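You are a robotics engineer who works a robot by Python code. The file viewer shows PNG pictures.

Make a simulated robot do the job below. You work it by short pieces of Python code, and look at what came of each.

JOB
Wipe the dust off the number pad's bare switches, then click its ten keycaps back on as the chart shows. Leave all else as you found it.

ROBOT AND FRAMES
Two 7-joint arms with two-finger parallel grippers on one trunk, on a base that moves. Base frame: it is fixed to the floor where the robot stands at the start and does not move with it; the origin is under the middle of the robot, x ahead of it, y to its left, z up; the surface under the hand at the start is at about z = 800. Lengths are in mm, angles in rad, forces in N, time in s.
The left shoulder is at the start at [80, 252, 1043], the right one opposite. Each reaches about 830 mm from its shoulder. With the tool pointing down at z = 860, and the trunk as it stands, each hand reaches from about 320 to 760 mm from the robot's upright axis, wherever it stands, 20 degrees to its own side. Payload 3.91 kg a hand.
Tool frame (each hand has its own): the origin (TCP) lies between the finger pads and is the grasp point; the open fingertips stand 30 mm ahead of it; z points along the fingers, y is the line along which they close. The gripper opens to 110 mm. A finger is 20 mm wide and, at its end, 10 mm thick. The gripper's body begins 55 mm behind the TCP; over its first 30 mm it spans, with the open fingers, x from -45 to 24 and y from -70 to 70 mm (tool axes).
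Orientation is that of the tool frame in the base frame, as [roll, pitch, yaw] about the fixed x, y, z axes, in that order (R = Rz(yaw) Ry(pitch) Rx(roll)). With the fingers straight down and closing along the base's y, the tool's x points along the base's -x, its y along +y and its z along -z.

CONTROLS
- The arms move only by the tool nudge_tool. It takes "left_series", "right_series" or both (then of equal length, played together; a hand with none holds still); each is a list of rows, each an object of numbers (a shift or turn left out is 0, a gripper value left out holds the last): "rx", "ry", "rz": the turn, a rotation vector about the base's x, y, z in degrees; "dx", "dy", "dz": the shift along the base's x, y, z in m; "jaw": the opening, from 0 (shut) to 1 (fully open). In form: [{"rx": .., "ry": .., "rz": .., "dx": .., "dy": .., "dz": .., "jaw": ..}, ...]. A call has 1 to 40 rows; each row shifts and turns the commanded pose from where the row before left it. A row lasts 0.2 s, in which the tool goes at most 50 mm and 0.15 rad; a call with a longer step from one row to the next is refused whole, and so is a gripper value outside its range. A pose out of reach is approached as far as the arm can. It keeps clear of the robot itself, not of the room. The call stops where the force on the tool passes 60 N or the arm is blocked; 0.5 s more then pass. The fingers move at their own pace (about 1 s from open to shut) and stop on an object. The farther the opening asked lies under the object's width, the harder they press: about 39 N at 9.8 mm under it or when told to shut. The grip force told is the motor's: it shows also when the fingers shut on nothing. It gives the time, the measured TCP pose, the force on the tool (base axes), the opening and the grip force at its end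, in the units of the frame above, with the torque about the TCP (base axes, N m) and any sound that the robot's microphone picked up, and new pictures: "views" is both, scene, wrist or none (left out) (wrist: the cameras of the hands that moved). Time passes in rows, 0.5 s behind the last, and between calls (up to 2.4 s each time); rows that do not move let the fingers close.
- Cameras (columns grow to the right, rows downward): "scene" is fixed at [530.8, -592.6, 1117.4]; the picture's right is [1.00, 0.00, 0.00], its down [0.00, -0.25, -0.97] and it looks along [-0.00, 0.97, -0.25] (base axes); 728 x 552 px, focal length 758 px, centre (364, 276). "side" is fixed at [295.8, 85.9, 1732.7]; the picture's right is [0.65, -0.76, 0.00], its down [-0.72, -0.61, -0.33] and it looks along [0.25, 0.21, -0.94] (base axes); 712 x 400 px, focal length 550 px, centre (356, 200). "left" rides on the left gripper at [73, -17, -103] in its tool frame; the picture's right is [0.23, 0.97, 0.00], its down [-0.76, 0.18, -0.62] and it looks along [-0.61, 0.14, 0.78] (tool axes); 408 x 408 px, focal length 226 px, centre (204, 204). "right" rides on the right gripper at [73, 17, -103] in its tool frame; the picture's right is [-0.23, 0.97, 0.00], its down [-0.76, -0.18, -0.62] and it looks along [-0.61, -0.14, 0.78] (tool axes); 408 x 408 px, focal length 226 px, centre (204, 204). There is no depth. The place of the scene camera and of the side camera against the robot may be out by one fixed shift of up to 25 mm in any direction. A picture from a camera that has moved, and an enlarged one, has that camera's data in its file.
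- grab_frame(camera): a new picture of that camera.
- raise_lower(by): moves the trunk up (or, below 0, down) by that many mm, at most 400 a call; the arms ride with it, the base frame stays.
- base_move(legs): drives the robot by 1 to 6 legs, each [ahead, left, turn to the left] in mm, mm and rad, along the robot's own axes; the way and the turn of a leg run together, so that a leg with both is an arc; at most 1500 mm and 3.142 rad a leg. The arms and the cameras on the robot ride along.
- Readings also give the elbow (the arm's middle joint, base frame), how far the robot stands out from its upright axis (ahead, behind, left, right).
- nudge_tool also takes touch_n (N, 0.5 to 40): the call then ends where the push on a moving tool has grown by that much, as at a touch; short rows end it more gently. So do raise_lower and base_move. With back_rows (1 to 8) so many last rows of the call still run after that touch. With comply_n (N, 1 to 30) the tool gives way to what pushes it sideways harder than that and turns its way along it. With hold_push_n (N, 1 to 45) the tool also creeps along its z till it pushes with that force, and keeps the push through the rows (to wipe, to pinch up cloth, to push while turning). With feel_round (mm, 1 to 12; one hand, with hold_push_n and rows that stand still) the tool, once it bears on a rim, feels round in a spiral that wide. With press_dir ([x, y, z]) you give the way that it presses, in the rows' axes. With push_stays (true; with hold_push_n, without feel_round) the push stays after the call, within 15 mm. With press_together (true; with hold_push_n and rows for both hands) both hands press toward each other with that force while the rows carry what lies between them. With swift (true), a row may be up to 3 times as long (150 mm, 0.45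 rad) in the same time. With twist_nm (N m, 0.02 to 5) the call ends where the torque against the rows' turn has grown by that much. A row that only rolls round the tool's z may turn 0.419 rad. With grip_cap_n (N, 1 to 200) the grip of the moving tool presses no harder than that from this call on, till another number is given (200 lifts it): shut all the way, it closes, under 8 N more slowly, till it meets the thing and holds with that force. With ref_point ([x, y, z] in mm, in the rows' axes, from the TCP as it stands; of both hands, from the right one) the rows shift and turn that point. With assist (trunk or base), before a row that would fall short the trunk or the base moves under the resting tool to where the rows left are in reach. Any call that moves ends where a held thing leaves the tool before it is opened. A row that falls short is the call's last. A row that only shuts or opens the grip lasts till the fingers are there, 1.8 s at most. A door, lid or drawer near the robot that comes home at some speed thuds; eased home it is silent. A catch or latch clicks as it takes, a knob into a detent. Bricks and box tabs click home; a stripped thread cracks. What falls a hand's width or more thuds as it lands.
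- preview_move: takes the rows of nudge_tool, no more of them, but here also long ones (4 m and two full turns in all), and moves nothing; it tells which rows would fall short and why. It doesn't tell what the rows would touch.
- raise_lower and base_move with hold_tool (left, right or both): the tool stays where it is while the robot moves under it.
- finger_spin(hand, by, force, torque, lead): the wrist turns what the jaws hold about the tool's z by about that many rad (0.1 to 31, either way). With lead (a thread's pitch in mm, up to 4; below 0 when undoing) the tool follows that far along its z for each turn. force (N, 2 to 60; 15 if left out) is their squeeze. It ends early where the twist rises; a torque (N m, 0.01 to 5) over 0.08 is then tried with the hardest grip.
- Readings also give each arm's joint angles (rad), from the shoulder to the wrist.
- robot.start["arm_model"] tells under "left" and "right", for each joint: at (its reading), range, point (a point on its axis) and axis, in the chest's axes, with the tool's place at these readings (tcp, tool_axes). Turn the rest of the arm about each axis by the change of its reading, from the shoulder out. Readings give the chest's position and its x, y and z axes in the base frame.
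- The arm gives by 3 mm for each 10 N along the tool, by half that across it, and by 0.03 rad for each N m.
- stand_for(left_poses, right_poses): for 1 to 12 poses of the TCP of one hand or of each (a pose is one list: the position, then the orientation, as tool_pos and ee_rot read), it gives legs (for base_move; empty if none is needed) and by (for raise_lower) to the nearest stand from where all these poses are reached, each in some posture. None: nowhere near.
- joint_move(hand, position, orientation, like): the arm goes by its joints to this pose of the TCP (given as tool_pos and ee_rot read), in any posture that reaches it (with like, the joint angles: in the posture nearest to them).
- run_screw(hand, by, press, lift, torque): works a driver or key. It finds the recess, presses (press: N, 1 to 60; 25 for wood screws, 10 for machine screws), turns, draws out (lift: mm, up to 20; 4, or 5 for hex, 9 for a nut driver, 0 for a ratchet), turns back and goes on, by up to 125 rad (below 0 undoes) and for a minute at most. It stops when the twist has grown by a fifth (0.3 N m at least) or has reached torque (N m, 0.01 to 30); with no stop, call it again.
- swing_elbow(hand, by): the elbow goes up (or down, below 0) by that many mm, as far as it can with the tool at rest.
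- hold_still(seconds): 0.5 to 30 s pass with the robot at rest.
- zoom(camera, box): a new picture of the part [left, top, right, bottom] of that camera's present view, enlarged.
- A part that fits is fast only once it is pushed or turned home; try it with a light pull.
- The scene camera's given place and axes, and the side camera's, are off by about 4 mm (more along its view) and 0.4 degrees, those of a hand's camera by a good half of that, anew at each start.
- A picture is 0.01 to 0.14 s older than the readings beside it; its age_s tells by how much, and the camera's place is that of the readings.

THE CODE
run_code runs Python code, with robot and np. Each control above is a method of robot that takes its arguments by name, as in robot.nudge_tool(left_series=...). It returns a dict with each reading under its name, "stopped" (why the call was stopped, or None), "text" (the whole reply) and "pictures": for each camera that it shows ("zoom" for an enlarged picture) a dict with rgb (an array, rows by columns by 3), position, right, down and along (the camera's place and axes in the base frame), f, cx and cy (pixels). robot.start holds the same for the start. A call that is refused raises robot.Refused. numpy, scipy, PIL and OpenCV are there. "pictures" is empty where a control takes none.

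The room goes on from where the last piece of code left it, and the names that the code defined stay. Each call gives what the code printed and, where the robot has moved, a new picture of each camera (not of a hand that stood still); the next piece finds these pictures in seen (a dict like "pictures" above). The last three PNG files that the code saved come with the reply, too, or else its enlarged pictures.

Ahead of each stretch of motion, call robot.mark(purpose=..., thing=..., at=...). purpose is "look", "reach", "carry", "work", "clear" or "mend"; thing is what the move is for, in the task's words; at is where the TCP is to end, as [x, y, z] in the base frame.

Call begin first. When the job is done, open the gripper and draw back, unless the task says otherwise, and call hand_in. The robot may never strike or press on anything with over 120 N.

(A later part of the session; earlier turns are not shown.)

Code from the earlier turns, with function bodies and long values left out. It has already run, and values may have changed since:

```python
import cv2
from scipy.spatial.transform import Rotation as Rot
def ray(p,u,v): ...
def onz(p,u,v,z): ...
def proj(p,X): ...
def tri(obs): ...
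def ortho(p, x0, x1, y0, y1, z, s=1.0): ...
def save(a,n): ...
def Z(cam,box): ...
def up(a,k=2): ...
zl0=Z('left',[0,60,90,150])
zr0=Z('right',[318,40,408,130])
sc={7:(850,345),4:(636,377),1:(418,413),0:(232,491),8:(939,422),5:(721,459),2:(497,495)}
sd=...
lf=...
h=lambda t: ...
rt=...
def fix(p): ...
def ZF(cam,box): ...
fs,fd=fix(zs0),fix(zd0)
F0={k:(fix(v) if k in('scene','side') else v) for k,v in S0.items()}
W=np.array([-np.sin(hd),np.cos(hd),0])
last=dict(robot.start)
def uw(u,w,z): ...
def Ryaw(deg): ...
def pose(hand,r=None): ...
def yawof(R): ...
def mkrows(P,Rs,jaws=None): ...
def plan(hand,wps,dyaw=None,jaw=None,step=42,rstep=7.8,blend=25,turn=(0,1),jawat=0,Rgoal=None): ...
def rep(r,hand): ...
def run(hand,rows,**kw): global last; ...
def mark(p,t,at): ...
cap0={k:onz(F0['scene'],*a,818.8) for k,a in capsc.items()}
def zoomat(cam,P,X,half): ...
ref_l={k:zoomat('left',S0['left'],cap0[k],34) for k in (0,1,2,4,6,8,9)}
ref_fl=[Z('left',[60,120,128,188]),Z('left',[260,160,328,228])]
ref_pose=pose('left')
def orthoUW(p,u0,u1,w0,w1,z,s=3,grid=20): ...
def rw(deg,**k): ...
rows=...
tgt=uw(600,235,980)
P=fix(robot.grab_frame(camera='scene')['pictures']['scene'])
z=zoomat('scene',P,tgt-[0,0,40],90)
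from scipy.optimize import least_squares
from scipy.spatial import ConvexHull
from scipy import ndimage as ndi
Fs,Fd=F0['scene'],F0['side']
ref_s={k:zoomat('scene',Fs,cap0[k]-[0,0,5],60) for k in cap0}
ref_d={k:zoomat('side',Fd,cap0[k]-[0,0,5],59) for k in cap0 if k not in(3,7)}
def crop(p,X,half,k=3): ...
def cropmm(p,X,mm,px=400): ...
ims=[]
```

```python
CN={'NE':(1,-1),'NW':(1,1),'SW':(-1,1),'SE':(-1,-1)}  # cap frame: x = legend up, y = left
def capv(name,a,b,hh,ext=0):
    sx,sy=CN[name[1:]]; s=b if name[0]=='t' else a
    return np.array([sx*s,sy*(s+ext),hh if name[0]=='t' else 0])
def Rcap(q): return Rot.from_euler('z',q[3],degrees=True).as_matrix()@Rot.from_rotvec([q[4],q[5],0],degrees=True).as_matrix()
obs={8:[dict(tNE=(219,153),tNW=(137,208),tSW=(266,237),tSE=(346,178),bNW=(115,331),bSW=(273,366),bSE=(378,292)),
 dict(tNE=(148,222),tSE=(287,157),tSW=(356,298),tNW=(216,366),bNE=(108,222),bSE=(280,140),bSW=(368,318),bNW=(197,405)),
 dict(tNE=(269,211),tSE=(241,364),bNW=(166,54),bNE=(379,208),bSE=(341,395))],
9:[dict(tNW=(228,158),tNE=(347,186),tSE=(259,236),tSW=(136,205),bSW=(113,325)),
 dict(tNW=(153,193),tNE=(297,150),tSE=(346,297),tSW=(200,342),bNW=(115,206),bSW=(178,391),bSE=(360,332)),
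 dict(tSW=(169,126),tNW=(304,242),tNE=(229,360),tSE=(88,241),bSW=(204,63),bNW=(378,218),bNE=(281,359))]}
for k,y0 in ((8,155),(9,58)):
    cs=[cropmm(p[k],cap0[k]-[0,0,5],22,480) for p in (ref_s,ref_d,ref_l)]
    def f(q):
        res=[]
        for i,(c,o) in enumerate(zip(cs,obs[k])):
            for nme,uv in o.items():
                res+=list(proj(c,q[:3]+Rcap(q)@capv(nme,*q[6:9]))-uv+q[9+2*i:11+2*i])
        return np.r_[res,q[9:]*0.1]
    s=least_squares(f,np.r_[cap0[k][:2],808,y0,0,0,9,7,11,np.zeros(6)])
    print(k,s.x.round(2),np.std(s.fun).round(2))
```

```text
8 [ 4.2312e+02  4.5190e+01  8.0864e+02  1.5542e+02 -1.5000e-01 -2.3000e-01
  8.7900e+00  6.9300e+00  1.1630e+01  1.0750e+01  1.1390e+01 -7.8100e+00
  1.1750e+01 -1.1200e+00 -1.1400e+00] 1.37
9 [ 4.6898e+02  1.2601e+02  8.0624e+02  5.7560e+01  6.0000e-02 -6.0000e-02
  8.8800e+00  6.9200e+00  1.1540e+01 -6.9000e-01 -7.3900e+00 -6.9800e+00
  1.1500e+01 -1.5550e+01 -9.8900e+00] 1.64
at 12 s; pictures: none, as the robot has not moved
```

```python
np.set_printoptions(suppress=True,linewidth=160)
PITCH=19.05
KEY={7:(1,1),8:(1,0),9:(1,-1),4:(0,1),5:(0,0),6:(0,-1),1:(-1,1),2:(-1,0),3:(-1,-1),0:(-2,0.5)}
FIXK=[(2,1,0),(2,0,0),(2,-1,0),(2,-2,0),(0.5,-2,1),(-1.5,-2,1),(-2,-1,0)]
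SQ=np.array([(1,-1),(1,1),(-1,1),(-1,-1)],float)
def frus(ax,ay,bx,by,z0,z1,c=(0,0)):
    return np.vstack([np.c_[SQ*[ax,ay]+c,[z0]*4],np.c_[SQ*[bx,by]+c,[z1]*4]])
FACES=[(0,3,2,1),(4,5,6,7),(0,1,5,4),(1,2,6,5),(2,3,7,6),(3,0,4,7)]
EDG={}
for fi,F_ in enumerate(FACES):
    for i in range(4): EDG.setdefault(tuple(sorted((F_[i],F_[(i+1)%4]))),[]).append(fi)
def planes(V):
    N=np.array([np.cross(V[f[1]]-V[f[0]],V[f[2]]-V[f[1]]) for f in FACES]);N/=np.linalg.norm(N,axis=1)[:,None]
    D=np.array([N[i]@V[f[0]] for i,f in enumerate(FACES)]);return N,D
def hidden(X,o,pl):
    out=np.zeros(len(X),bool)
    for N,D in pl:
        dn=(o-X)@N.T; num=D-X@N.T
        with np.errstate(all='ignore'): t=num/dn
        t0=np.where(dn<0,t,-1e9).max(1);t1=np.where(dn>0,t,1e9).min(1)
        out|=(t1>np.maximum(t0,0)+1e-5)&(t1>2e-4)&(t0<1)
    return out
CA,CB,CH=9.0,7.0,11.5
def capbody(k,a=None,b=None,hh=None):
    a=a or CA;b=b or CB;hh=hh or CH;e=PITCH/2 if k==0 else 0
    return frus(a,a+e,b,b+e,0,hh)
def measure(p,bodies,use,rmm,occl=(),seg=3.0,inner=False,minq=3):
    """edge points of the silhouettes of bodies[use]"""
    o=np.array(p['position']);pl=[planes(V) for V in list(bodies)+list(occl)]
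    img=cv2.GaussianBlur(p['rgb'].astype(np.float32),(0,0),0.8)
    img=np.dstack([img.mean(2),2*(img[...,0]-img[...,1]),1.5*(img[...,2]-img[...,1])])
    H,Wd=img.shape[:2];M=[]
    for bi in use:
        V=bodies[bi];N,D=pl[bi];fr=N@o-D>0
        sc_=p['f']/((V.mean(0)-o)@p['along']);r=max(2.5,rmm*sc_)
        for (i,j),fs_ in EDG.items():
            if fr[fs_[0]]==fr[fs_[1]] and not(inner and fr[fs_[0]]): continue
            L=np.linalg.norm(V[j]-V[i])
            if L<3: continue
            ns=max(1,int(L*0.75/seg));m=max(0.125,0) if L<20 else 2.5/L
            for a in range(ns):
                ts=m+(1-2*m)*(a+np.linspace(0.05,0.95,9))/ns
                X=V[i]+ts[:,None]*(V[j]-V[i])
                if hidden(X[[0,4,8]],o,[q for n_,q in enumerate(pl) if n_!=bi]).any(): continue
                uv=proj(p,X);d=uv[-1]-uv[0]
                if np.linalg.norm(d)<2: continue
                d/=np.linalg.norm(d);nn=np.array([-d[1],d[0]])
                ss=np.arange(-r-1,r+1.01,0.5)
                G=(uv[:,None,:]+ss[None,:,None]*nn-0.5).astype(np.float32)
                if G.min()<0 or G[...,0].max()>Wd-1 or G[...,1].max()>H-1: continue
                pr=cv2.remap(img,G[...,0],G[...,1],cv2.INTER_LINEAR).mean(0)
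                g=np.linalg.norm(pr[2:]-pr[:-2],axis=1);s2=ss[1:-1]
                k=int(np.argmax(g*(1-0.3*(s2/r)**2)))
                if k==0 or k==len(g)-1 or g[k]<minq: continue
                den=g[k-1]-2*g[k]+g[k+1];off=0.5*(g[k-1]-g[k+1])/den if den<0 else 0
                M.append((bi,i,j,ts[4],uv[4]+nn*(s2[k]+0.5*np.clip(off,-1,1)),nn,sc_))
    return M
def resid(p,bodies,M):
    if not M: return np.zeros(0)
    X=np.array([bodies[b][i]*(1-t)+bodies[b][j]*t for b,i,j,t,*_ in M])
    return ((proj(p,X)-np.array([m[4] for m in M]))*np.array([m[5] for m in M])).sum(1)/np.array([m[6] for m in M])
def efit(views,q0,model,prior=None,radii=(2,1,0.5),camf=None,occl=None,**kw):
    """views: pictures; model(q,vi)->(bodies,use)"""
    q=np.array(q0,float);camf=camf or (lambda q,i:views[i])
    for rr in radii:
        Ms=[measure(camf(q,i),*model(q,i),rr,occl=(occl[i] if occl else ()),**kw) for i in range(len(views))]
        def f(x):
            r_=[resid(camf(x,i),model(x,i)[0],Ms[i]) for i in range(len(views))]
            r_=np.concatenate(r_);c=max(0.08,rr*0.15)
            r_=np.sign(r_)*c*np.sqrt(np.log1p((r_/c)**2))
            return np.r_[r_,(x-q0)*(prior if prior is not None else 1e-3)]
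        s=least_squares(f,q);q=s.x
    st=[(len(Ms[i]),round(float(np.median(np.abs(resid(camf(q,i),model(q,i)[0],Ms[i])))),3) if Ms[i] else None) for i in range(len(views))]
    return q,st,Ms
def overlay(p,bodies,occl=(),k=2,col=(0,255,0)):
    im=np.ascontiguousarray(up(p['rgb'],k)) if k!=1 else p['rgb'].copy();o=np.array(p['position']);pl=[planes(V) for V in list(bodies)+list(occl)]
    for bi,V in enumerate(bodies):
        N,D=pl[bi];fr=N@o-D>0
        for (i,j),fs_ in EDG.items():
            if not(fr[fs_[0]] or fr[fs_[1]]): continue
            X=V[i]+np.linspace(0,1,max(3,int(np.linalg.norm(V[j]-V[i])*1.2)))[:,None]*(V[j]-V[i])
            X=X[~hidden(X,o,[q for n_,q in enumerate(pl) if n_!=bi])]
            for u,v in proj(p,X)*k-0.5:
                if abs(u)<1e4 and abs(v)<1e4: cv2.circle(im,(int(u*16),int(v*16)),12,col,-1,cv2.LINE_AA,4)
    return im
def place(Vs,q): 
    R=Rcap(q);return [V@R.T+q[:3] for V in Vs]
# pad frame: z=0 at the switch tops
DIM=dict(zb=0.9,sw=7.0,a=9.0,b=7.0,hh=11.5,st=3.8)
def padbodies(done=(),D=None):
    D=D or DIM;B=[]
    for i,j,l in FIXK:
        e=l*PITCH/2;B.append(frus(D['a']+e,D['a'],D['b']+e,D['b'],D['zb'],D['zb']+D['hh'],(i*PITCH,j*PITCH)))
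    for k,c in KEY.items():
        c=np.array(c)*PITCH
        if k in done: B.append(capbody(k,D['a'],D['b'],D['hh'])+[c[0],c[1],D['zb']])
        else: B.append(frus(D['sw'],D['sw'],D['sw'],D['sw'],-5,0,c))
    n_=len(B)
    for k,c in KEY.items():
        c=np.array(c)*PITCH
        if k not in done: B+= [frus(2,.6,2,.6,0,D['st'],c),frus(.6,2,.6,2,0,D['st'],c)]
    return B,n_
padq=np.array([509.4,64.9,828,23.4,0,0])
views=[fs,fd,zl0,zr0]
B=place(padbodies()[0],padq)
save(overlay(fs,B),'a.png');save(overlay(fd,B),'b.png');save(np.hstack([overlay(zl0,B),overlay(zr0,B)]),'c.png')
```

```text
at 12 s; pictures: a.png, b.png, c.png
```

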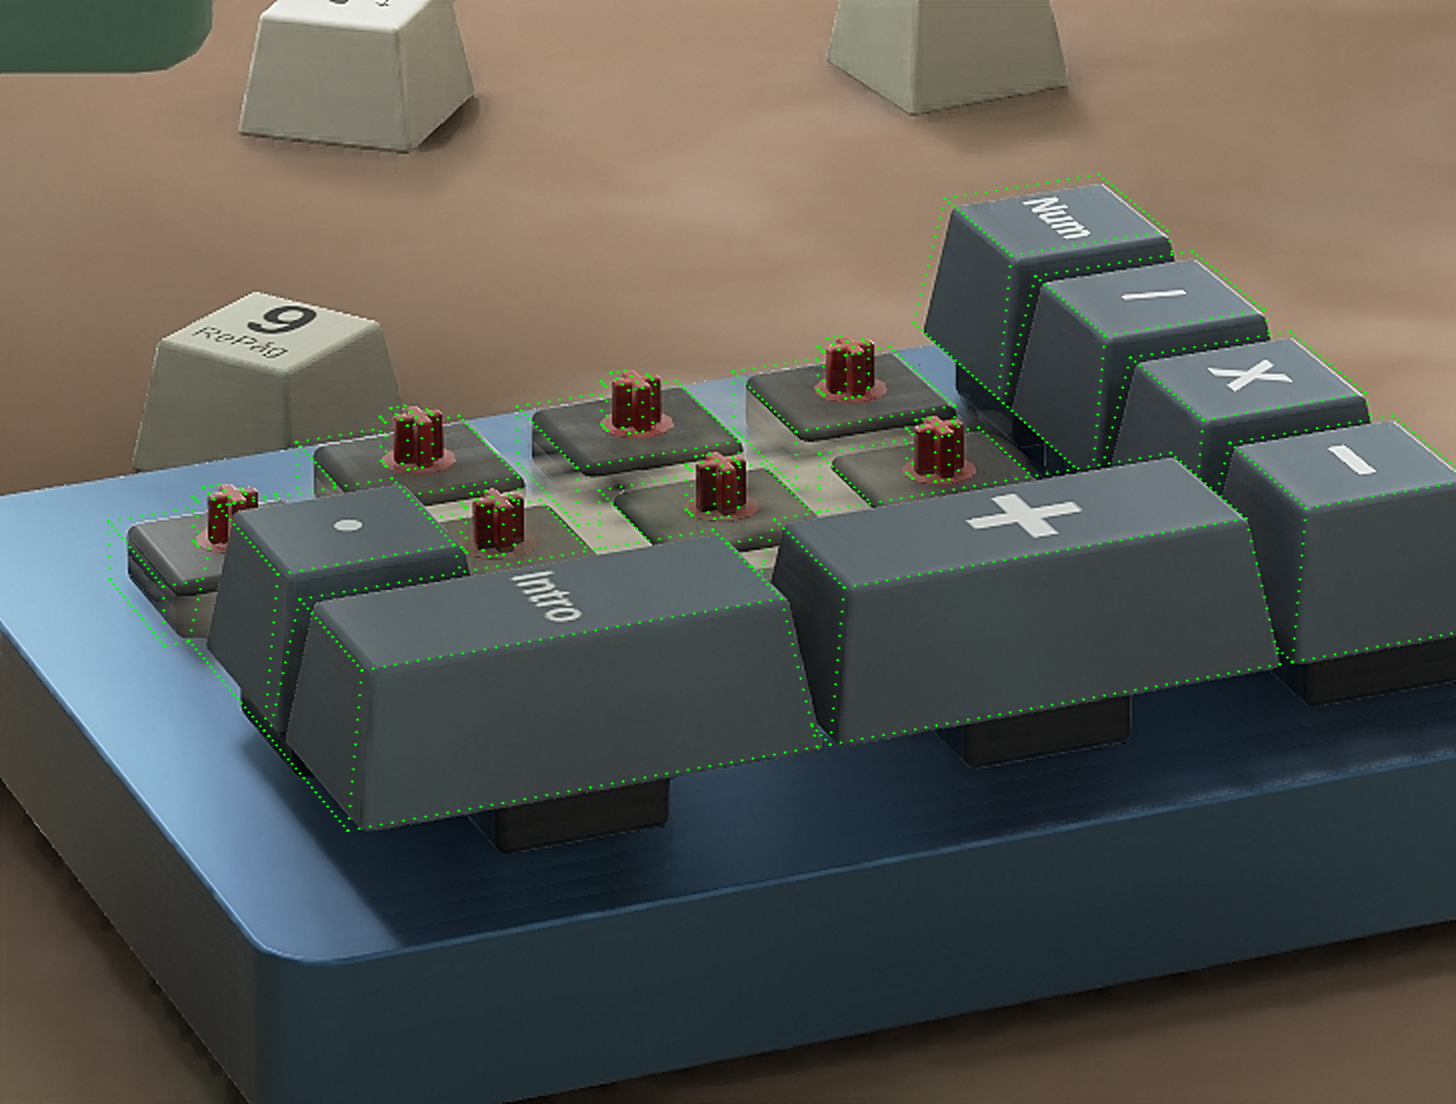

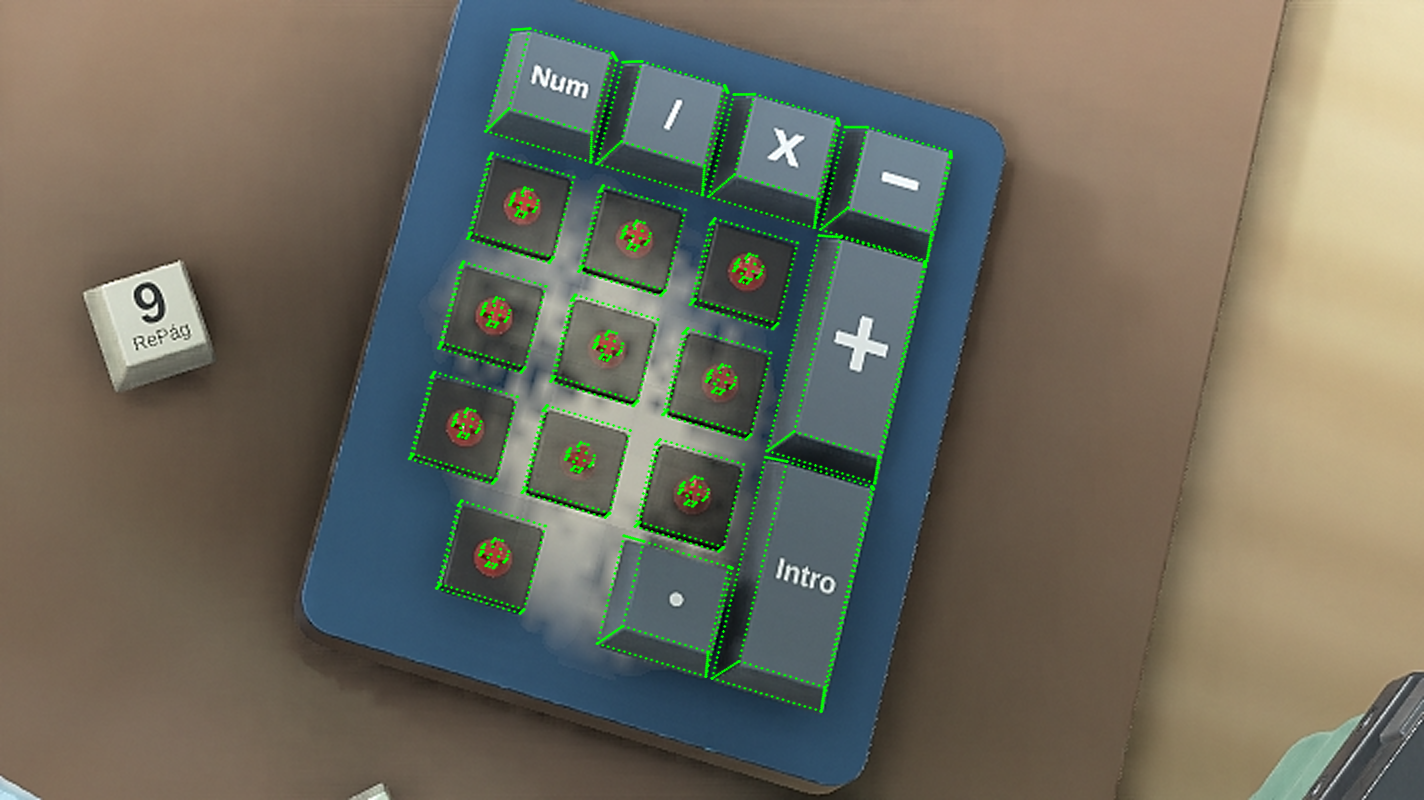

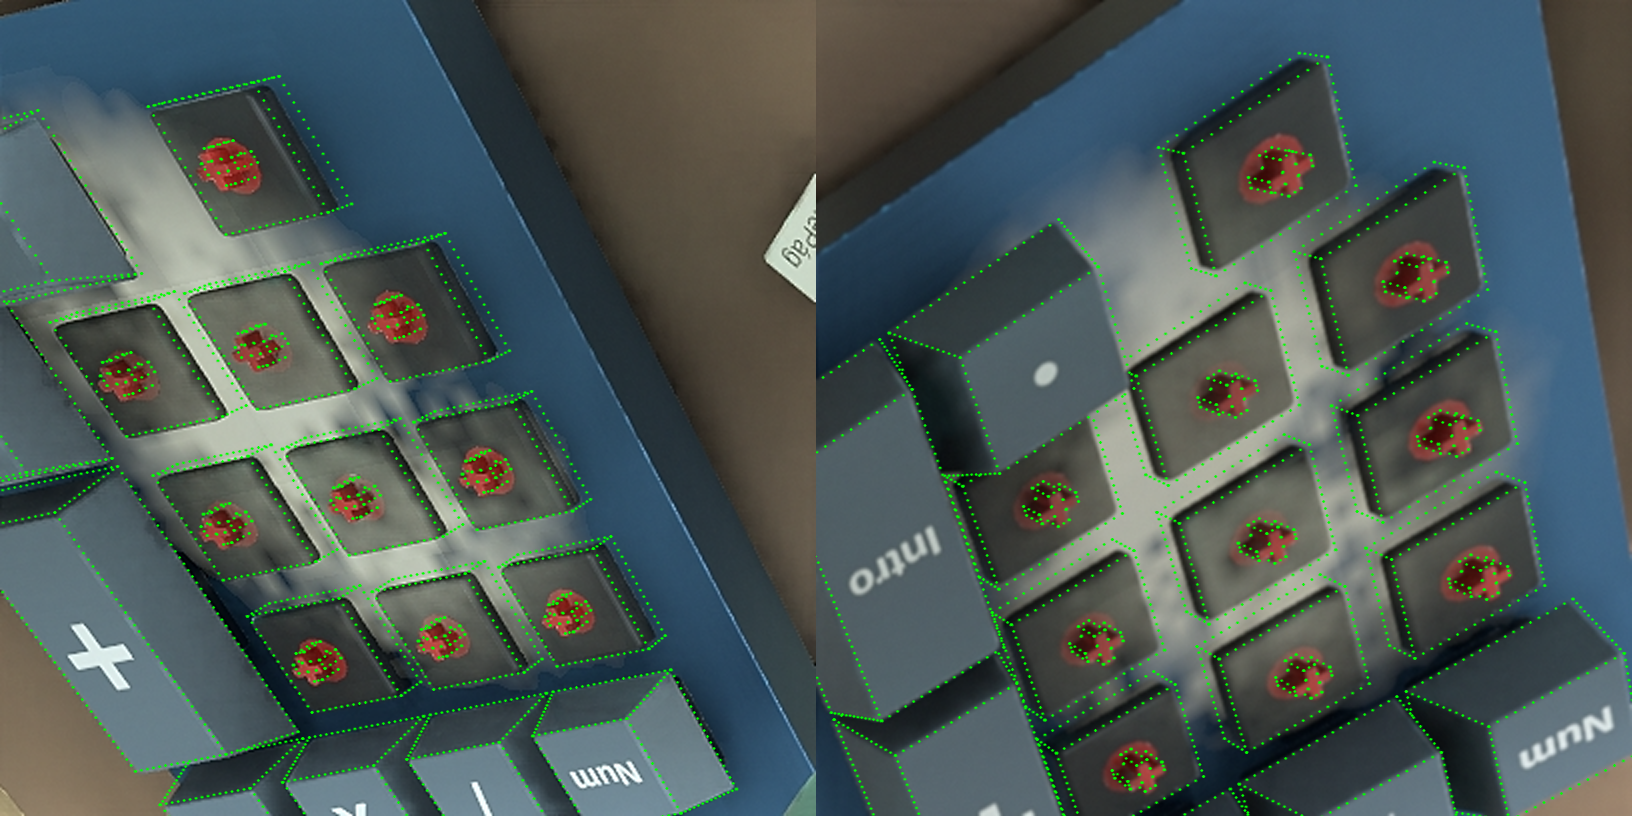

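```python
CA,CB,CH=8.9,6.95,11.5
y0={8:155,9:58,5:83,2:-62,4:160,6:100,0:-12,1:-10,3:-20,7:15}
def score(p,V):
    key=id(p['rgb'])
    if key not in _g:
        im=cv2.GaussianBlur(p['rgb'].astype(np.float32),(0,0),1.5)
        im=np.dstack([im.mean(2),3*(im[...,0]-im[...,1])])
        _g[key]=np.sqrt(np.sqrt((cv2.Sobel(im,-1,1,0)**2+cv2.Sobel(im,-1,0,1)**2).sum(2)))
    uv=proj(p,V);hv=uv[ConvexHull(uv).vertices]
    pts=np.vstack([a+np.linspace(.1,.9,8)[:,None]*(b-a) for a,b in zip(hv,np.roll(hv,-1,0))])
    return ndi.map_coordinates(_g[key],[pts[:,1]-.5,pts[:,0]-.5],order=1).mean()
_g={}
cap={}
def capcentre(p,X):
    c=cropmm(p,X,25,200);im=c['rgb'].astype(float);m=(im[...,1]-im[...,0]>-6)&(im.mean(2)>120)&(im[...,2]<im[...,1])
    lab,n_=ndi.label(ndi.binary_fill_holes(ndi.binary_opening(m,iterations=2)));i=1+np.argmax(ndi.sum(m,lab,range(1,n_+1)))
    v,u=ndi.center_of_mass(lab==i);return onz(c,u+.5,v+.5,814)
for k in range(10):
    vs=[p[k] for p in (ref_d,ref_l,ref_s) if k in p]
    c0=capcentre(vs[0],cap0[k]) if k in ref_d else cap0[k]
    best=max(((score(vs[0],place([capbody(k)],np.array([c0[0]+dx,c0[1]+dy,807.5,y0[k]+a,0,0]))[0]),dx,dy,a) for dx in np.arange(-3,3.1,1) for dy in (np.arange(-3,3.1,1) if k in ref_d else np.arange(-10,10.1,2)) for a in range(-24,25,4)))
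    q,st,_=efit(vs[:1],[c0[0]+best[1],c0[1]+best[2],y0[k]+best[3]],lambda q,i:(place([capbody(k)],np.array([q[0],q[1],807.5,q[2],0,0])),[0]),radii=(1.2,.6))
    cap[k]=np.array([q[0],q[1],807.5,q[2],0,0]);print(k,q.round(2),st)
def topview(p,q,half=12,s=10,z=None):
    g=np.arange(half,-half,-1/s);Y,X=np.meshgrid(g,g)
    P=np.stack([X,Y,np.full_like(X,CH if z is None else z)],-1)@Rcap(q).T+q[:3]
    uv=(proj(p,P)-.5).astype(np.float32);return cv2.remap(p['rgb'],uv[...,0],uv[...,1],cv2.INTER_CUBIC)
t=[topview(ref_d.get(k,ref_s[k]),cap[k]) for k in range(10)]
save(np.vstack([np.hstack(t[:5]),np.hstack(t[5:])]),'a.png')
ref_fr=[Z('right',[75,160,143,228]),Z('right',[275,120,343,188])];ref_rpose=pose('right')
ref_sf=ZF('scene',[225,270,346,362]);ref_df=ZF('side',[450,300,569,367])
save(np.hstack([up(z['rgb']) for z in ref_fr]),'b.png');save(up(ref_sf['rgb']),'c.png')
print(ref_rpose)
```

```text
0 [445.91 315.58 -12.24] [(29, 0.077)]
1 [538.98 360.97  -9.64] [(18, 0.076)]
2 [525.52 223.32 -61.14] [(19, 0.05)]
3 [373.71 161.8  -24.07] [(18, 0.066)]
4 [468.32 212.2  162.4 ] [(17, 0.078)]
5 [654.27  91.96  78.8 ] [(19, 0.081)]
6 [378.95 267.33 106.24] [(17, 0.068)]
7 [363.08 212.86  21.35] [(18, 0.064)]
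8 [421.83  45.05 154.88] [(16, 0.081)]
9 [467.31 125.8   57.46] [(16, 0.056)]
(array([ 481.3, -105.2,  982.2]), array([[-0.99999073,  0.00158228,  0.0040041 ],
       [ 0.00159264,  0.99999539,  0.00258628],
       [-0.00399999,  0.00259263, -0.99998864]]))
at 12 s; pictures: a.png, b.png, c.png
```

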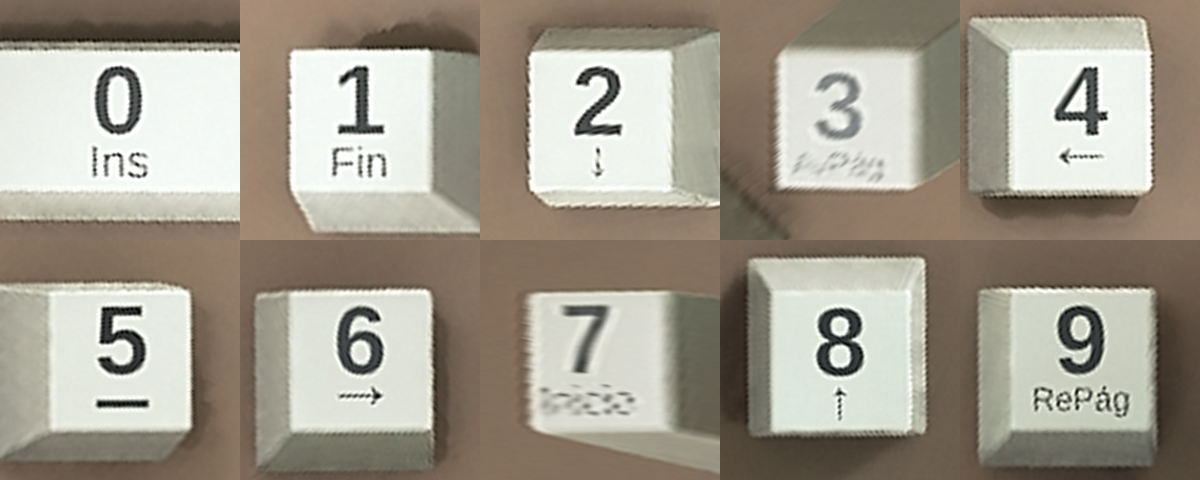

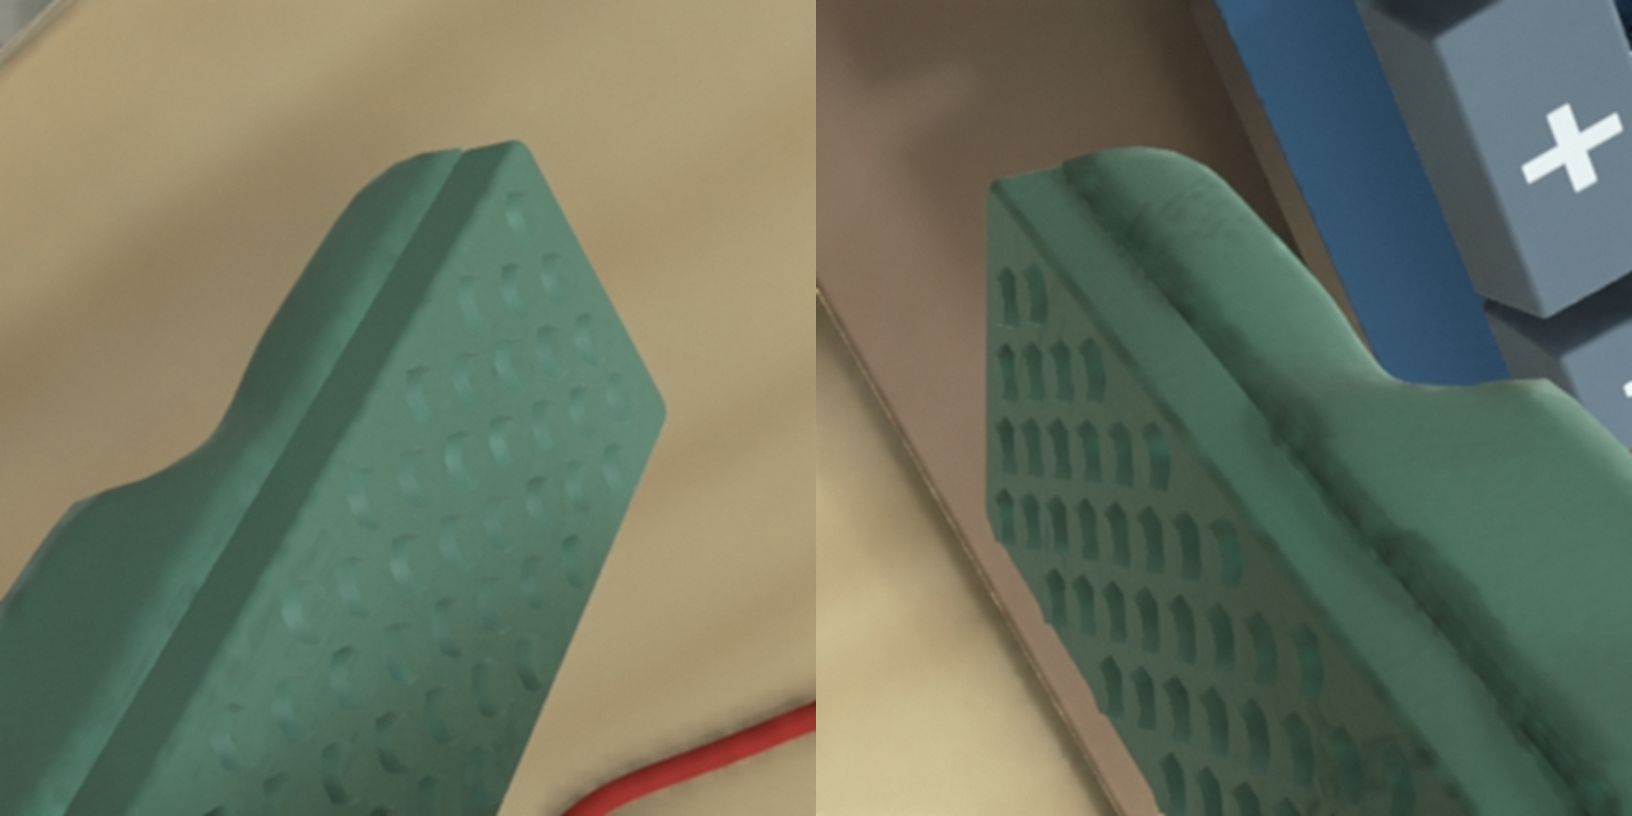

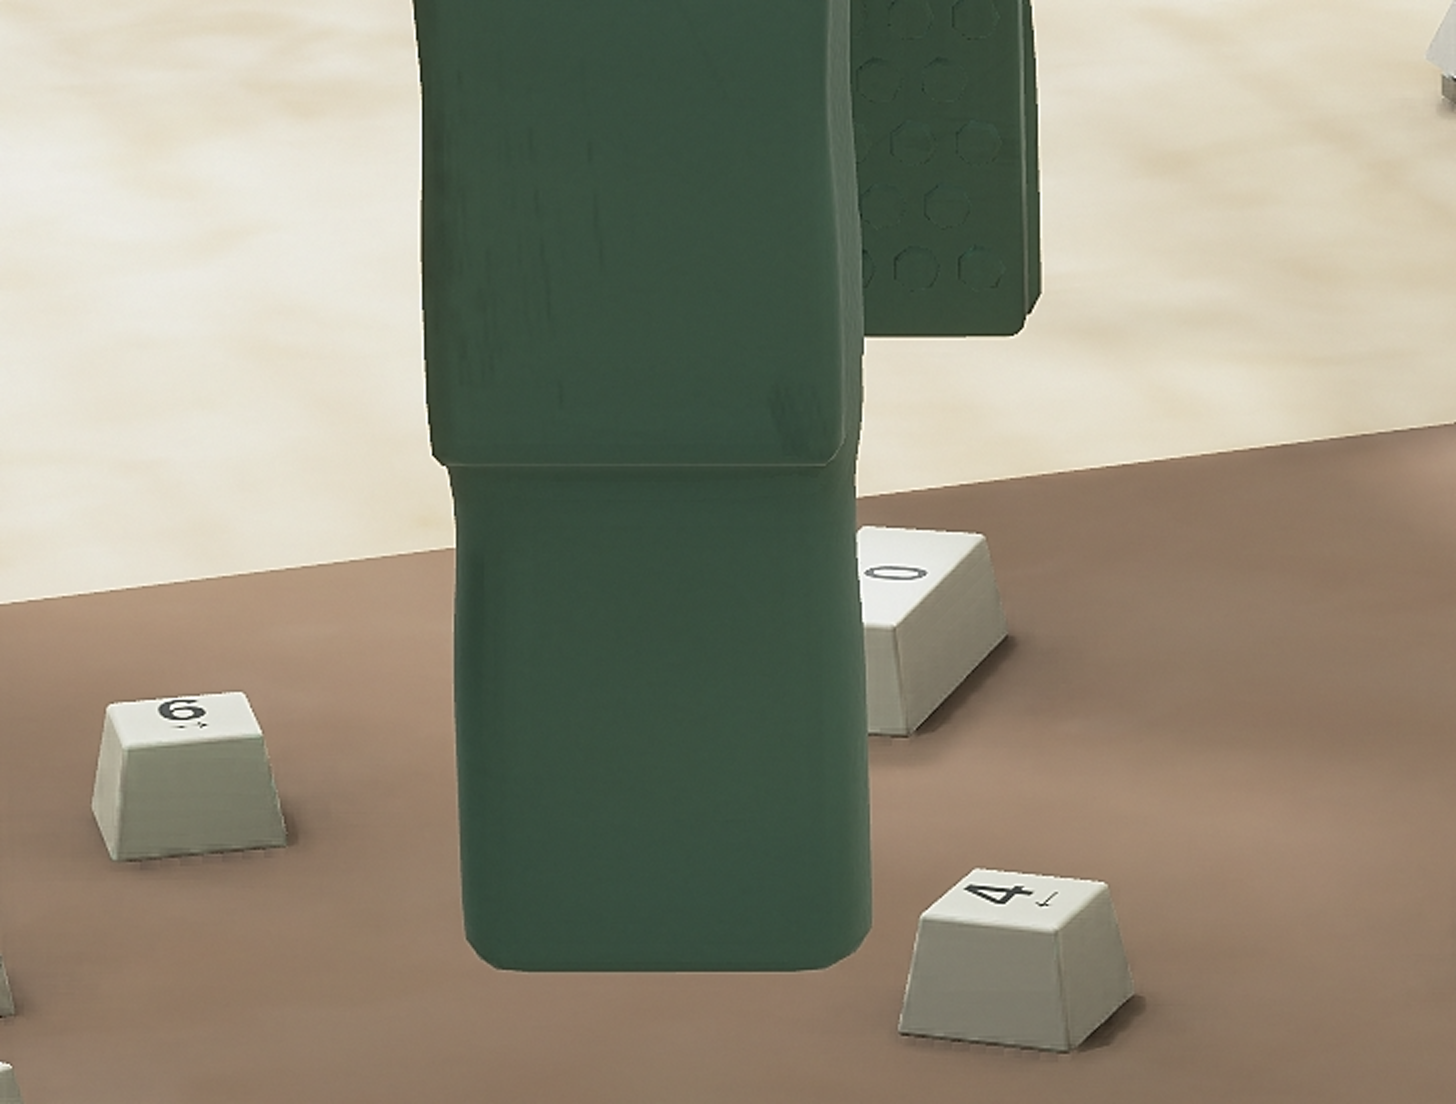

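```python
CAMS=['scene','side','left','right']
CAL={c:np.zeros(6) for c in CAMS}
def cor(p,c):
    A=np.array([p['right'],p['down'],p['along']]).T
    u_,_,vt=np.linalg.svd(A);A=u_@vt
    q=dict(p);q['position']=p['position']+A@c[:3]
    A=A@Rot.from_rotvec(c[3:],degrees=True).as_matrix();q['right'],q['down'],q['along']=A.T;return q
def T(ps,x): return ps[0]+ps[1]@np.array(x,float)
PTS=[('right',ref_fr[0],ref_rpose,(1,-55),(521/2,139/2)),('right',ref_fr[0],ref_rpose,(-1,-55),(334,205)),('right',ref_fr[1],ref_rpose,(1,55),(173/2,91)),('right',ref_fr[1],ref_rpose,(-1,55),(85,260)),
('left',ref_fl[0],ref_pose,(1,-55),(341,102)),('left',ref_fl[0],ref_pose,(-1,-55),(343,271)),('left',ref_fl[1],ref_pose,(1,55),(155,77)),('left',ref_fl[1],ref_pose,(-1,55),(82,212)),
('scene',ref_sf,ref_rpose,(-1,55),(513,168))]
for c,p,ps,(sx,y),uv in PTS:
    X=T(ps,(10*sx,y,30));print(c,((proj(p,X)-uv)/p['f']*((X-p['position'])@p['along'])).round(2))
VW=[('scene',fs,'pad'),('side',fd,'pad'),('left',zl0,'pad'),('right',zr0,'pad')]
for k in (0,1,2,4,5,6,8,9):
    for c,d in (('scene',ref_s),('side',ref_d),('left',ref_l)):
        if k in d and not(c=='scene' and k in(0,9)): VW.append((c,d[k],k))
def objb(o,q,D):
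    if isinstance(o,str):
        B,n_=padbodies(D=D);return place(B,q),list(range(7))
    return place([capbody(o,D['a'],D['b'],D['hh'])],q),[0]
def premeasure(c,p,o,q):
    p0=cor(p,CAL[c])
    def shift(x): return q+np.r_[x[0]*p0['right']+x[1]*p0['down'],x[2],0,0]
    x0=[0,0,0]
    if not isinstance(o,str):
        x0=list(max((score(p0,objb(o,shift([a,b,0]),DIM)[0][0]),a,b) for a in np.arange(-4,4.1,.5) for b in np.arange(-4,4.1,.5))[1:])+[0]
    x,st,Ms=efit([p0],x0,lambda x,i:objb(o,shift(x),DIM),radii=(1,.6))
    return Ms[0],x,st
DIM.update(a=8.85,b=6.9)
OBS=[]
for c,p,o in VW:
    M,x,st=premeasure(c,p,o,padq if o=='pad' else cap[o]);OBS.append((c,p,o,M));print(c,o,x.round(2),st)
STEM=[('scene',fs,sc),('side',fd,sd),('left',zl0,lf),('right',zr0,rt)]
OBJ={'pad':padq.copy(),**{k:cap[k].copy() for k in cap}}
MATZ=807.5
def bundle():
    global MATZ,FW
    names=list(dict.fromkeys(o for _,_,o,_ in OBS))
    x0=np.r_[np.concatenate([CAL[c] for c in CAMS]),MATZ,OBJ['pad'][2],DIM['zb'],DIM['a'],DIM['b'],DIM['hh'],DIM['st'],10,np.concatenate([OBJ[o][[0,1,3]] for o in names])]
    def un(x):
        C={c:x[6*i:6*i+6] for i,c in enumerate(CAMS)};D=dict(DIM,zb=x[26],a=x[27],b=x[28],hh=x[29],st=x[30])
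        O={o:np.array([x[32+3*i],x[33+3*i],x[25] if isinstance(o,str) else x[24],x[34+3*i],0,0]) for i,o in enumerate(names)};return C,D,O
    def f(x):
        C,D,O=un(x);r_=[resid(cor(p,C[c]),objb(o,O[o],D)[0],M)/0.25 for c,p,o,M in OBS]
        r_=[np.sign(a)*0.6*np.sqrt(np.log1p((a/0.6)**2)) for a in r_]
        for c,p,ps,(sx,y),uv in PTS:
            X=T(ps,(x[31]*sx,y,30));q=cor(p,C[c]);r_.append((proj(q,X)-uv)/p['f']*((X-p['position'])@p['along'])/0.15)
        for c,p,d in STEM:
            q=cor(p,C[c]);X=np.array([[KEY[k][0]*PITCH,KEY[k][1]*PITCH,D['st']] for k in d])@Rcap(O['pad']).T+O['pad'][:3]
            r_.append(((proj(q,X)-np.array([d[k] for k in d])/2)/p['f']*((X[0]-p['position'])@p['along'])/0.25).ravel())
        for c in CAMS: r_.append(C[c]/([6,6,8,.4,.4,.4] if c in('scene','side') else [2,2,3,.25,.25,.25]))
        return np.concatenate(r_)
    s=least_squares(f,x0);C,D,O=un(s.x);CAL.update(C);DIM.update(D);OBJ.update(O);MATZ=s.x[24];FW=s.x[31]
    for c in CAMS: print(c,CAL[c].round(2))
    print({k:round(float(v),2) for k,v in DIM.items()},'mat',MATZ.round(2),'fw',FW.round(2),'rms',np.std(s.fun).round(2))
    for o in names: print(o,OBJ[o][:4].round(2),[(c,np.median(np.abs(resid(cor(p,CAL[c]),objb(o,OBJ[o],DIM)[0],M))).round(2).item()) for c,p,oo,M in OBS if oo==o])
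bundle()
```

```text
right [1.9  0.47]
right [2.05 1.03]
right [-0.42  1.15]
right [-0.33  1.54]
left [ 1.84 -0.35]
left [ 1.8  -0.06]
left [ 1.48 -0.27]
left [1.39 0.31]
scene [-0.71 -1.56]
scene pad [0.18 0.34 0.22] [(98, 0.051)]
side pad [-0.02  0.38  0.13] [(134, 0.126)]
left pad [-0.01  0.09  0.32] [(71, 0.111)]
right pad [-0.19 -0.16  0.1 ] [(58, 0.077)]
side 0 [-0.05  0.08 -0.35] [(29, 0.058)]
left 0 [-1.71 -0.22 -0.06] [(28, 0.056)]
scene 1 [1.16 1.64 1.13] [(18, 0.051)]
side 1 [-0.04 -0.03  0.62] [(18, 0.098)]
left 1 [-1.49 -1.12  0.07] [(18, 0.071)]
scene 2 [ 1.01  0.95 -1.47] [(18, 0.035)]
side 2 [ 0.04 -0.01  0.4 ] [(19, 0.091)]
left 2 [-0.88 -0.23  0.48] [(18, 0.056)]
scene 4 [1.64 1.02 0.14] [(18, 0.038)]
side 4 [ 0.01  0.03 -0.65] [(17, 0.12)]
left 4 [-1.13  0.11  0.51] [(19, 0.067)]
scene 5 [-0.66 -0.39  0.27] [(19, 0.032)]
side 5 [0.02 0.03 0.53] [(19, 0.11)]
scene 6 [2.59 1.55 0.56] [(18, 0.022)]
side 6 [ 0.05  0.01 -0.73] [(17, 0.103)]
left 6 [-1.9   0.17  0.72] [(16, 0.102)]
scene 8 [ 2.25 -0.08  0.9 ] [(18, 0.038)]
side 8 [0.04 0.09 0.28] [(16, 0.036)]
left 8 [-0.36  1.62  0.61] [(13, 0.018)]
side 9 [ 0.    0.08 -0.05] [(16, 0.09)]
left 9 [-0.75  0.65  0.87] [(18, 0.058)]
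scene [-0.07 -0.45 -5.35  0.1  -0.03  0.05]
side [-0.66 -0.67  5.67 -0.04  0.07 -0.02]
left [ 2.67 -0.79 -0.09 -0.29 -0.38  0.06]
right [-0.65  2.26  3.15  0.65  0.5   0.07]
{'zb': -11047.52, 'sw': 7.0, 'a': 8.92, 'b': 6.92, 'hh': 11.53, 'st': -11044.15} mat 808.09 fw 9.68 rms 0.53
pad [  509.29    65.56 11876.74    23.44] [('scene', 0.06), ('side', 0.09), ('left', 0.25), ('right', 0.18)]
0 [446.69 314.81 808.09 -12.53] [('side', 0.03), ('left', 0.03)]
1 [539.16 359.73 808.09 -10.22] [('scene', 0.16), ('side', 0.06), ('left', 0.15)]
2 [525.84 223.17 808.09 -61.33] [('scene', 0.08), ('side', 0.02), ('left', 0.02)]
4 [468.96 212.11 808.09 162.74] [('scene', 0.07), ('side', 0.04), ('left', 0.02)]
5 [653.82  92.61 808.09  78.85] [('scene', 0.09), ('side', 0.03)]
6 [380.15 266.87 808.09 106.76] [('scene', 0.11), ('side', 0.03), ('left', 0.08)]
8 [422.76  45.93 808.09 154.95] [('scene', 0.08), ('side', 0.09), ('left', 0.16)]
9 [467.97 126.17 808.09  57.75] [('side', 0.06), ('left', 0.04)]
at 12 s; pictures: none, as the robot has not moved
```

```python
DIM.update(zb=0.5,st=3.8);OBJ['pad'][2]=828.8
def bundle(show=True):
    global MATZ,FW
    names=list(dict.fromkeys(o for _,_,o,_ in OBS))
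    x0=np.r_[np.concatenate([CAL[c] for c in CAMS]),MATZ,OBJ['pad'][2],DIM['zb'],DIM['a'],DIM['b'],DIM['hh'],DIM['st'],10,np.concatenate([OBJ[o][[0,1,3]] for o in names])]
    def un(x):
        C={c:x[6*i:6*i+6] for i,c in enumerate(CAMS)};D=dict(DIM,zb=x[26],a=x[27],b=x[28],hh=x[29],st=x[30])
        O={o:np.array([x[32+3*i],x[33+3*i],x[25] if isinstance(o,str) else x[24],x[34+3*i],0,0]) for i,o in enumerate(names)};return C,D,O
    def f(dx):
        x=x0+dx-1
        C,D,O=un(x);r_=[resid(cor(p,C[c]),objb(o,O[o],D)[0],M)/0.4 for c,p,o,M in OBS]
        r_=[np.sign(a)*0.8*np.sqrt(2*(np.sqrt(1+(a/0.8)**2)-1)) for a in r_]
        for c,p,ps,(sx,y),uv in PTS:
            X=T(ps,(x[31]*sx,y,30));q=cor(p,C[c]);r_.append((proj(q,X)-uv)/p['f']*((X-p['position'])@p['along'])/0.15)
        for c,p,d in STEM:
            q=cor(p,C[c]);X=np.array([[KEY[k][0]*PITCH,KEY[k][1]*PITCH,D['st']] for k in d])@Rcap(O['pad']).T+O['pad'][:3]
            r_.append(((proj(q,X)-np.array([d[k] for k in d])/2)/p['f']*((X[0]-p['position'])@p['along'])/0.4).ravel())
        for c in CAMS: r_.append(C[c]/([6,6,8,.4,.4,.4] if c in('scene','side') else [2,2,3,.25,.25,.25]))
        r_.append([(x[30]-3.8)*100])
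        return np.concatenate(r_)
    s=least_squares(f,np.ones(len(x0)),diff_step=1e-5);x=x0+s.x-1;C,D,O=un(x);CAL.update(C);DIM.update(D);OBJ.update(O);MATZ=x[24];FW=x[31]
    for c in CAMS: print(c,CAL[c].round(2))
    print({k:round(float(v),2) for k,v in DIM.items()},'mat',MATZ.round(2),'fw',FW.round(2),'rms',np.std(s.fun).round(2))
    if show:
        for o in names: print(o,OBJ[o][:4].round(2),[(c,np.median(np.abs(resid(cor(p,CAL[c]),objb(o,OBJ[o],DIM)[0],M))).round(2).item()) for c,p,oo,M in OBS if oo==o])
        for c,p,ps,(sx,y),uv in PTS:
            X=T(ps,(FW*sx,y,30));print(c,((proj(cor(p,CAL[c]),X)-uv)/p['f']*((X-p['position'])@p['along'])).round(2),end=' ')
bundle()
print(ref_rpose[1].T@(ref_fr[0]['position']-ref_rpose[0]),ref_pose[1].T@(ref_fl[0]['position']-ref_pose[0]))
print(last['text'])
for dy in (-25,-115,65):
    rows=plan('right',[[423,46,880]],dyaw=dy)+[dict(dz=-0.035),dict(dz=0.06),dict(dx=0.03,dy=-0.22,rz=-60),dict(dx=0.074,dy=0.247,rz=-71.5),dict(dz=-0.04)]
    print(dy,robot.preview_move(right_series=rows)['text'])
```

```text
scene [ 0.32 -0.44 -6.15  0.1  -0.06  0.1 ]
side [-2.37 -0.15  5.09 -0.01  0.16 -0.05]
left [ 2.56 -0.64 -0.04 -0.22 -0.34  0.09]
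right [-0.58  2.46  3.19  0.73  0.47  0.05]
{'zb': 0.47, 'sw': 7.0, 'a': 8.93, 'b': 6.9, 'hh': 11.6, 'st': 3.8} mat 808.0 fw 9.68 rms 0.44
pad [509.23  65.53 828.61  23.47] [('scene', 0.05), ('side', 0.08), ('left', 0.15), ('right', 0.14)]
0 [446.49 314.9  808.   -12.43] [('side', 0.04), ('left', 0.04)]
1 [539.03 359.84 808.    -9.7 ] [('scene', 0.14), ('side', 0.08), ('left', 0.19)]
2 [525.68 223.24 808.   -61.41] [('scene', 0.08), ('side', 0.04), ('left', 0.04)]
4 [468.77 212.21 808.   162.75] [('scene', 0.06), ('side', 0.05), ('left', 0.02)]
5 [653.87  92.64 808.    78.85] [('scene', 0.09), ('side', 0.06)]
6 [379.92 266.96 808.   106.77] [('scene', 0.13), ('side', 0.03), ('left', 0.11)]
8 [422.53  45.89 808.   154.96] [('scene', 0.07), ('side', 0.1), ('left', 0.13)]
9 [467.79 126.23 808.    57.63] [('side', 0.04), ('left', 0.01)]
right [ 0.1  -0.24] right [0.02 0.27] right [-0.15 -0.02] right [-0.07  0.18] left [0.11 0.19] left [ 0.19 -0.14] left [-0.21 -0.1 ] left [ 0.01 -0.04] scene [-0.23 -0.21] [  73.51702811   17.54873404 -102.74973728] [  73.65113525  -17.14945869 -101.98968743]
clock: 11.9
left_tool_pos: [454.8, 453.5, 976.5]
left_ee_rot: [-3.139, -0.004, 2.497]
left_ft_force: [-0.6, 0.1, 0.3]
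left_wrist_torque: [0.03, -0.04, -0.28]
left_gripper_width: 12.8
left_gripper_force: 36.2
left_joint angles: [2.199, 1.316, -1.25, 1.801, 1.674, -1.927, -0.136]
left_elbow: [189.4, 567.6, 1058.0]
right_tool_pos: [481.3, -105.2, 982.2]
right_ee_rot: [3.139, 0.004, 3.14]
right_ft_force: [0.9, 0.3, 0.4]
right_wrist_torque: [0.01, 0.01, -0.02]
right_gripper_width: 110.0
right_gripper_force: 0.0
right_joint angles: [2.1, 0.44, -1.108, 1.796, -1.52, 2.011, -1.785]
right_elbow: [391.8, -368.6, 1039.7]
left joints allow a turn about the tool's z of: [2.793, -3.142]
trunk travel left (down, up): [-305.0, 209.0]
robot x, y, heading: [1.7, 1.1, -0.003]
stands out: [526.0, 315.0, 635.0, 441.0]
chest position: [63.0, -1.2, 1053.7]
chest axes: [[0.8353, 0.0001, -0.5497], [-0.0001, 1.0, 0.0], [0.5497, 0.0001, 0.8353]]
-25 every row is in reach
-115 every row is in reach
65 every row is in reach
at 12 s; pictures: scene, side
```

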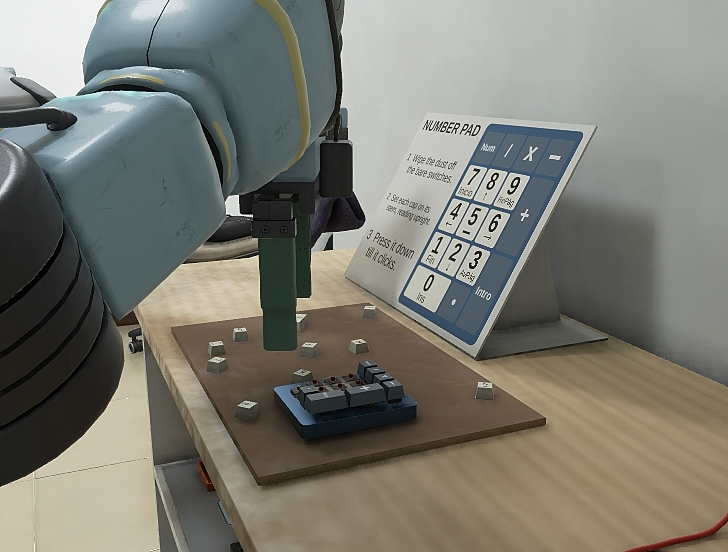

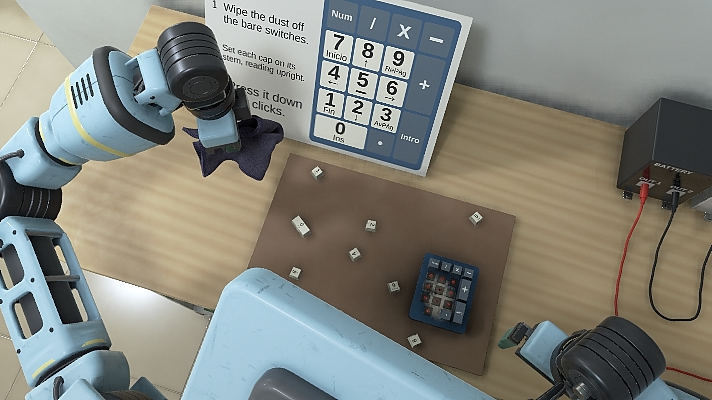

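```python
for k in OBJ:
    if k!='pad': cap[k]=OBJ[k].copy(); cap[k][2]=808
padq=OBJ['pad'].copy(); CA,CB,CH=DIM['a'],DIM['b'],DIM['hh']
def shot(cam,X,half=None,raw=False):
    """enlarged, calibrated picture round the point X"""
    if cam in('scene','side'): P=F0[cam]; half=half or 60
    else: P=robot.grab_frame(camera=cam)['pictures'][cam]; half=half or 40
    z=zoomat(cam,cor(P,CAL[cam]),np.array(X,float),half)
    return z if raw else cor(z,CAL[cam])
def fingers(hand,w=None,ps=None,grow=0):
    ps=ps or pose(hand); w=last[hand+'_gripper_width'] if w is None else w
    B=[]
    for s in(1,-1):
        B.append(frus(10+grow,5+grow,10+grow,5+grow,5,30+grow,(0,s*(w/2+5)))@ps[1].T+ps[0])
        B.append(frus(10.5+grow,9+grow,10.5+grow,9+grow,-55,5,(0,s*(w/2+9)))@ps[1].T+ps[0])
    B.append(frus(25,70,25,70,-90,-55)@ps[1].T+ps[0])
    return B
def seecap(hand,k,show='a.png'):
    p=shot(hand,cap[k][:3]+[0,0,6]);oc=fingers(hand,grow=1)
    mk=lambda x:place([capbody(k)],np.array([x[0],x[1],808,x[2],0,0]))
    _g.clear();c=cap[k]
    b=max((score(p,mk([c[0]+dx,c[1]+dy,c[3]+a])[0]),dx,dy,a) for dx in np.arange(-3,3.1,.5) for dy in np.arange(-3,3.1,.5) for a in(-3,0,3))
    x,st,_=efit([p],[c[0]+b[1],c[1]+b[2],c[3]+b[3]],lambda x,i:(mk(x),[0]),radii=(1,.5),occl=[oc])
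    q=np.array([x[0],x[1],808,x[2],0,0]);print('cap',k,x.round(2),'moved by',(q-c)[[0,1,3]].round(2),st)
    if show: 
        im=overlay(p,mk(x),oc);tv=topview(p,q,12,8);im[:len(tv),:len(tv)]=tv;save(im,show)
    return q
tgt=np.r_[cap[8][:2],866]
mark('reach','keycap 8',np.r_[cap[8][:2],843.5])
r=run('right',plan('right',[tgt+[0,0,45],tgt],dyaw=cap[8][3]-180-yawof(pose('right')[1]),jaw=28,blend=40,turn=(0,.85)))
q8=seecap('right',8)
p=shot('scene',cap[8][:3]+[0,0,20]);save(overlay(p,place([capbody(8)],cap[8])+fingers('right')),'b.png')
```

```text
right t 14.1 pos [424.2  45.4 864.6] yaw -24.84 z-axis [-0.005 -0.002 -1.   ] F [0.3, 1.0, -0.1] w 28.6 g 0.1 j [2.155, 0.119, -1.536, 1.751, -1.555, 1.607, -1.075] stopped None
    right joints allow a turn about the tool's z of: [4.014, -1.92]
cap 8 [422.74  46.25 155.19] moved by [0.21 0.36 0.24] [(19, 0.033)]
at 14 s; pictures: scene, right, side, a.png, b.png
```

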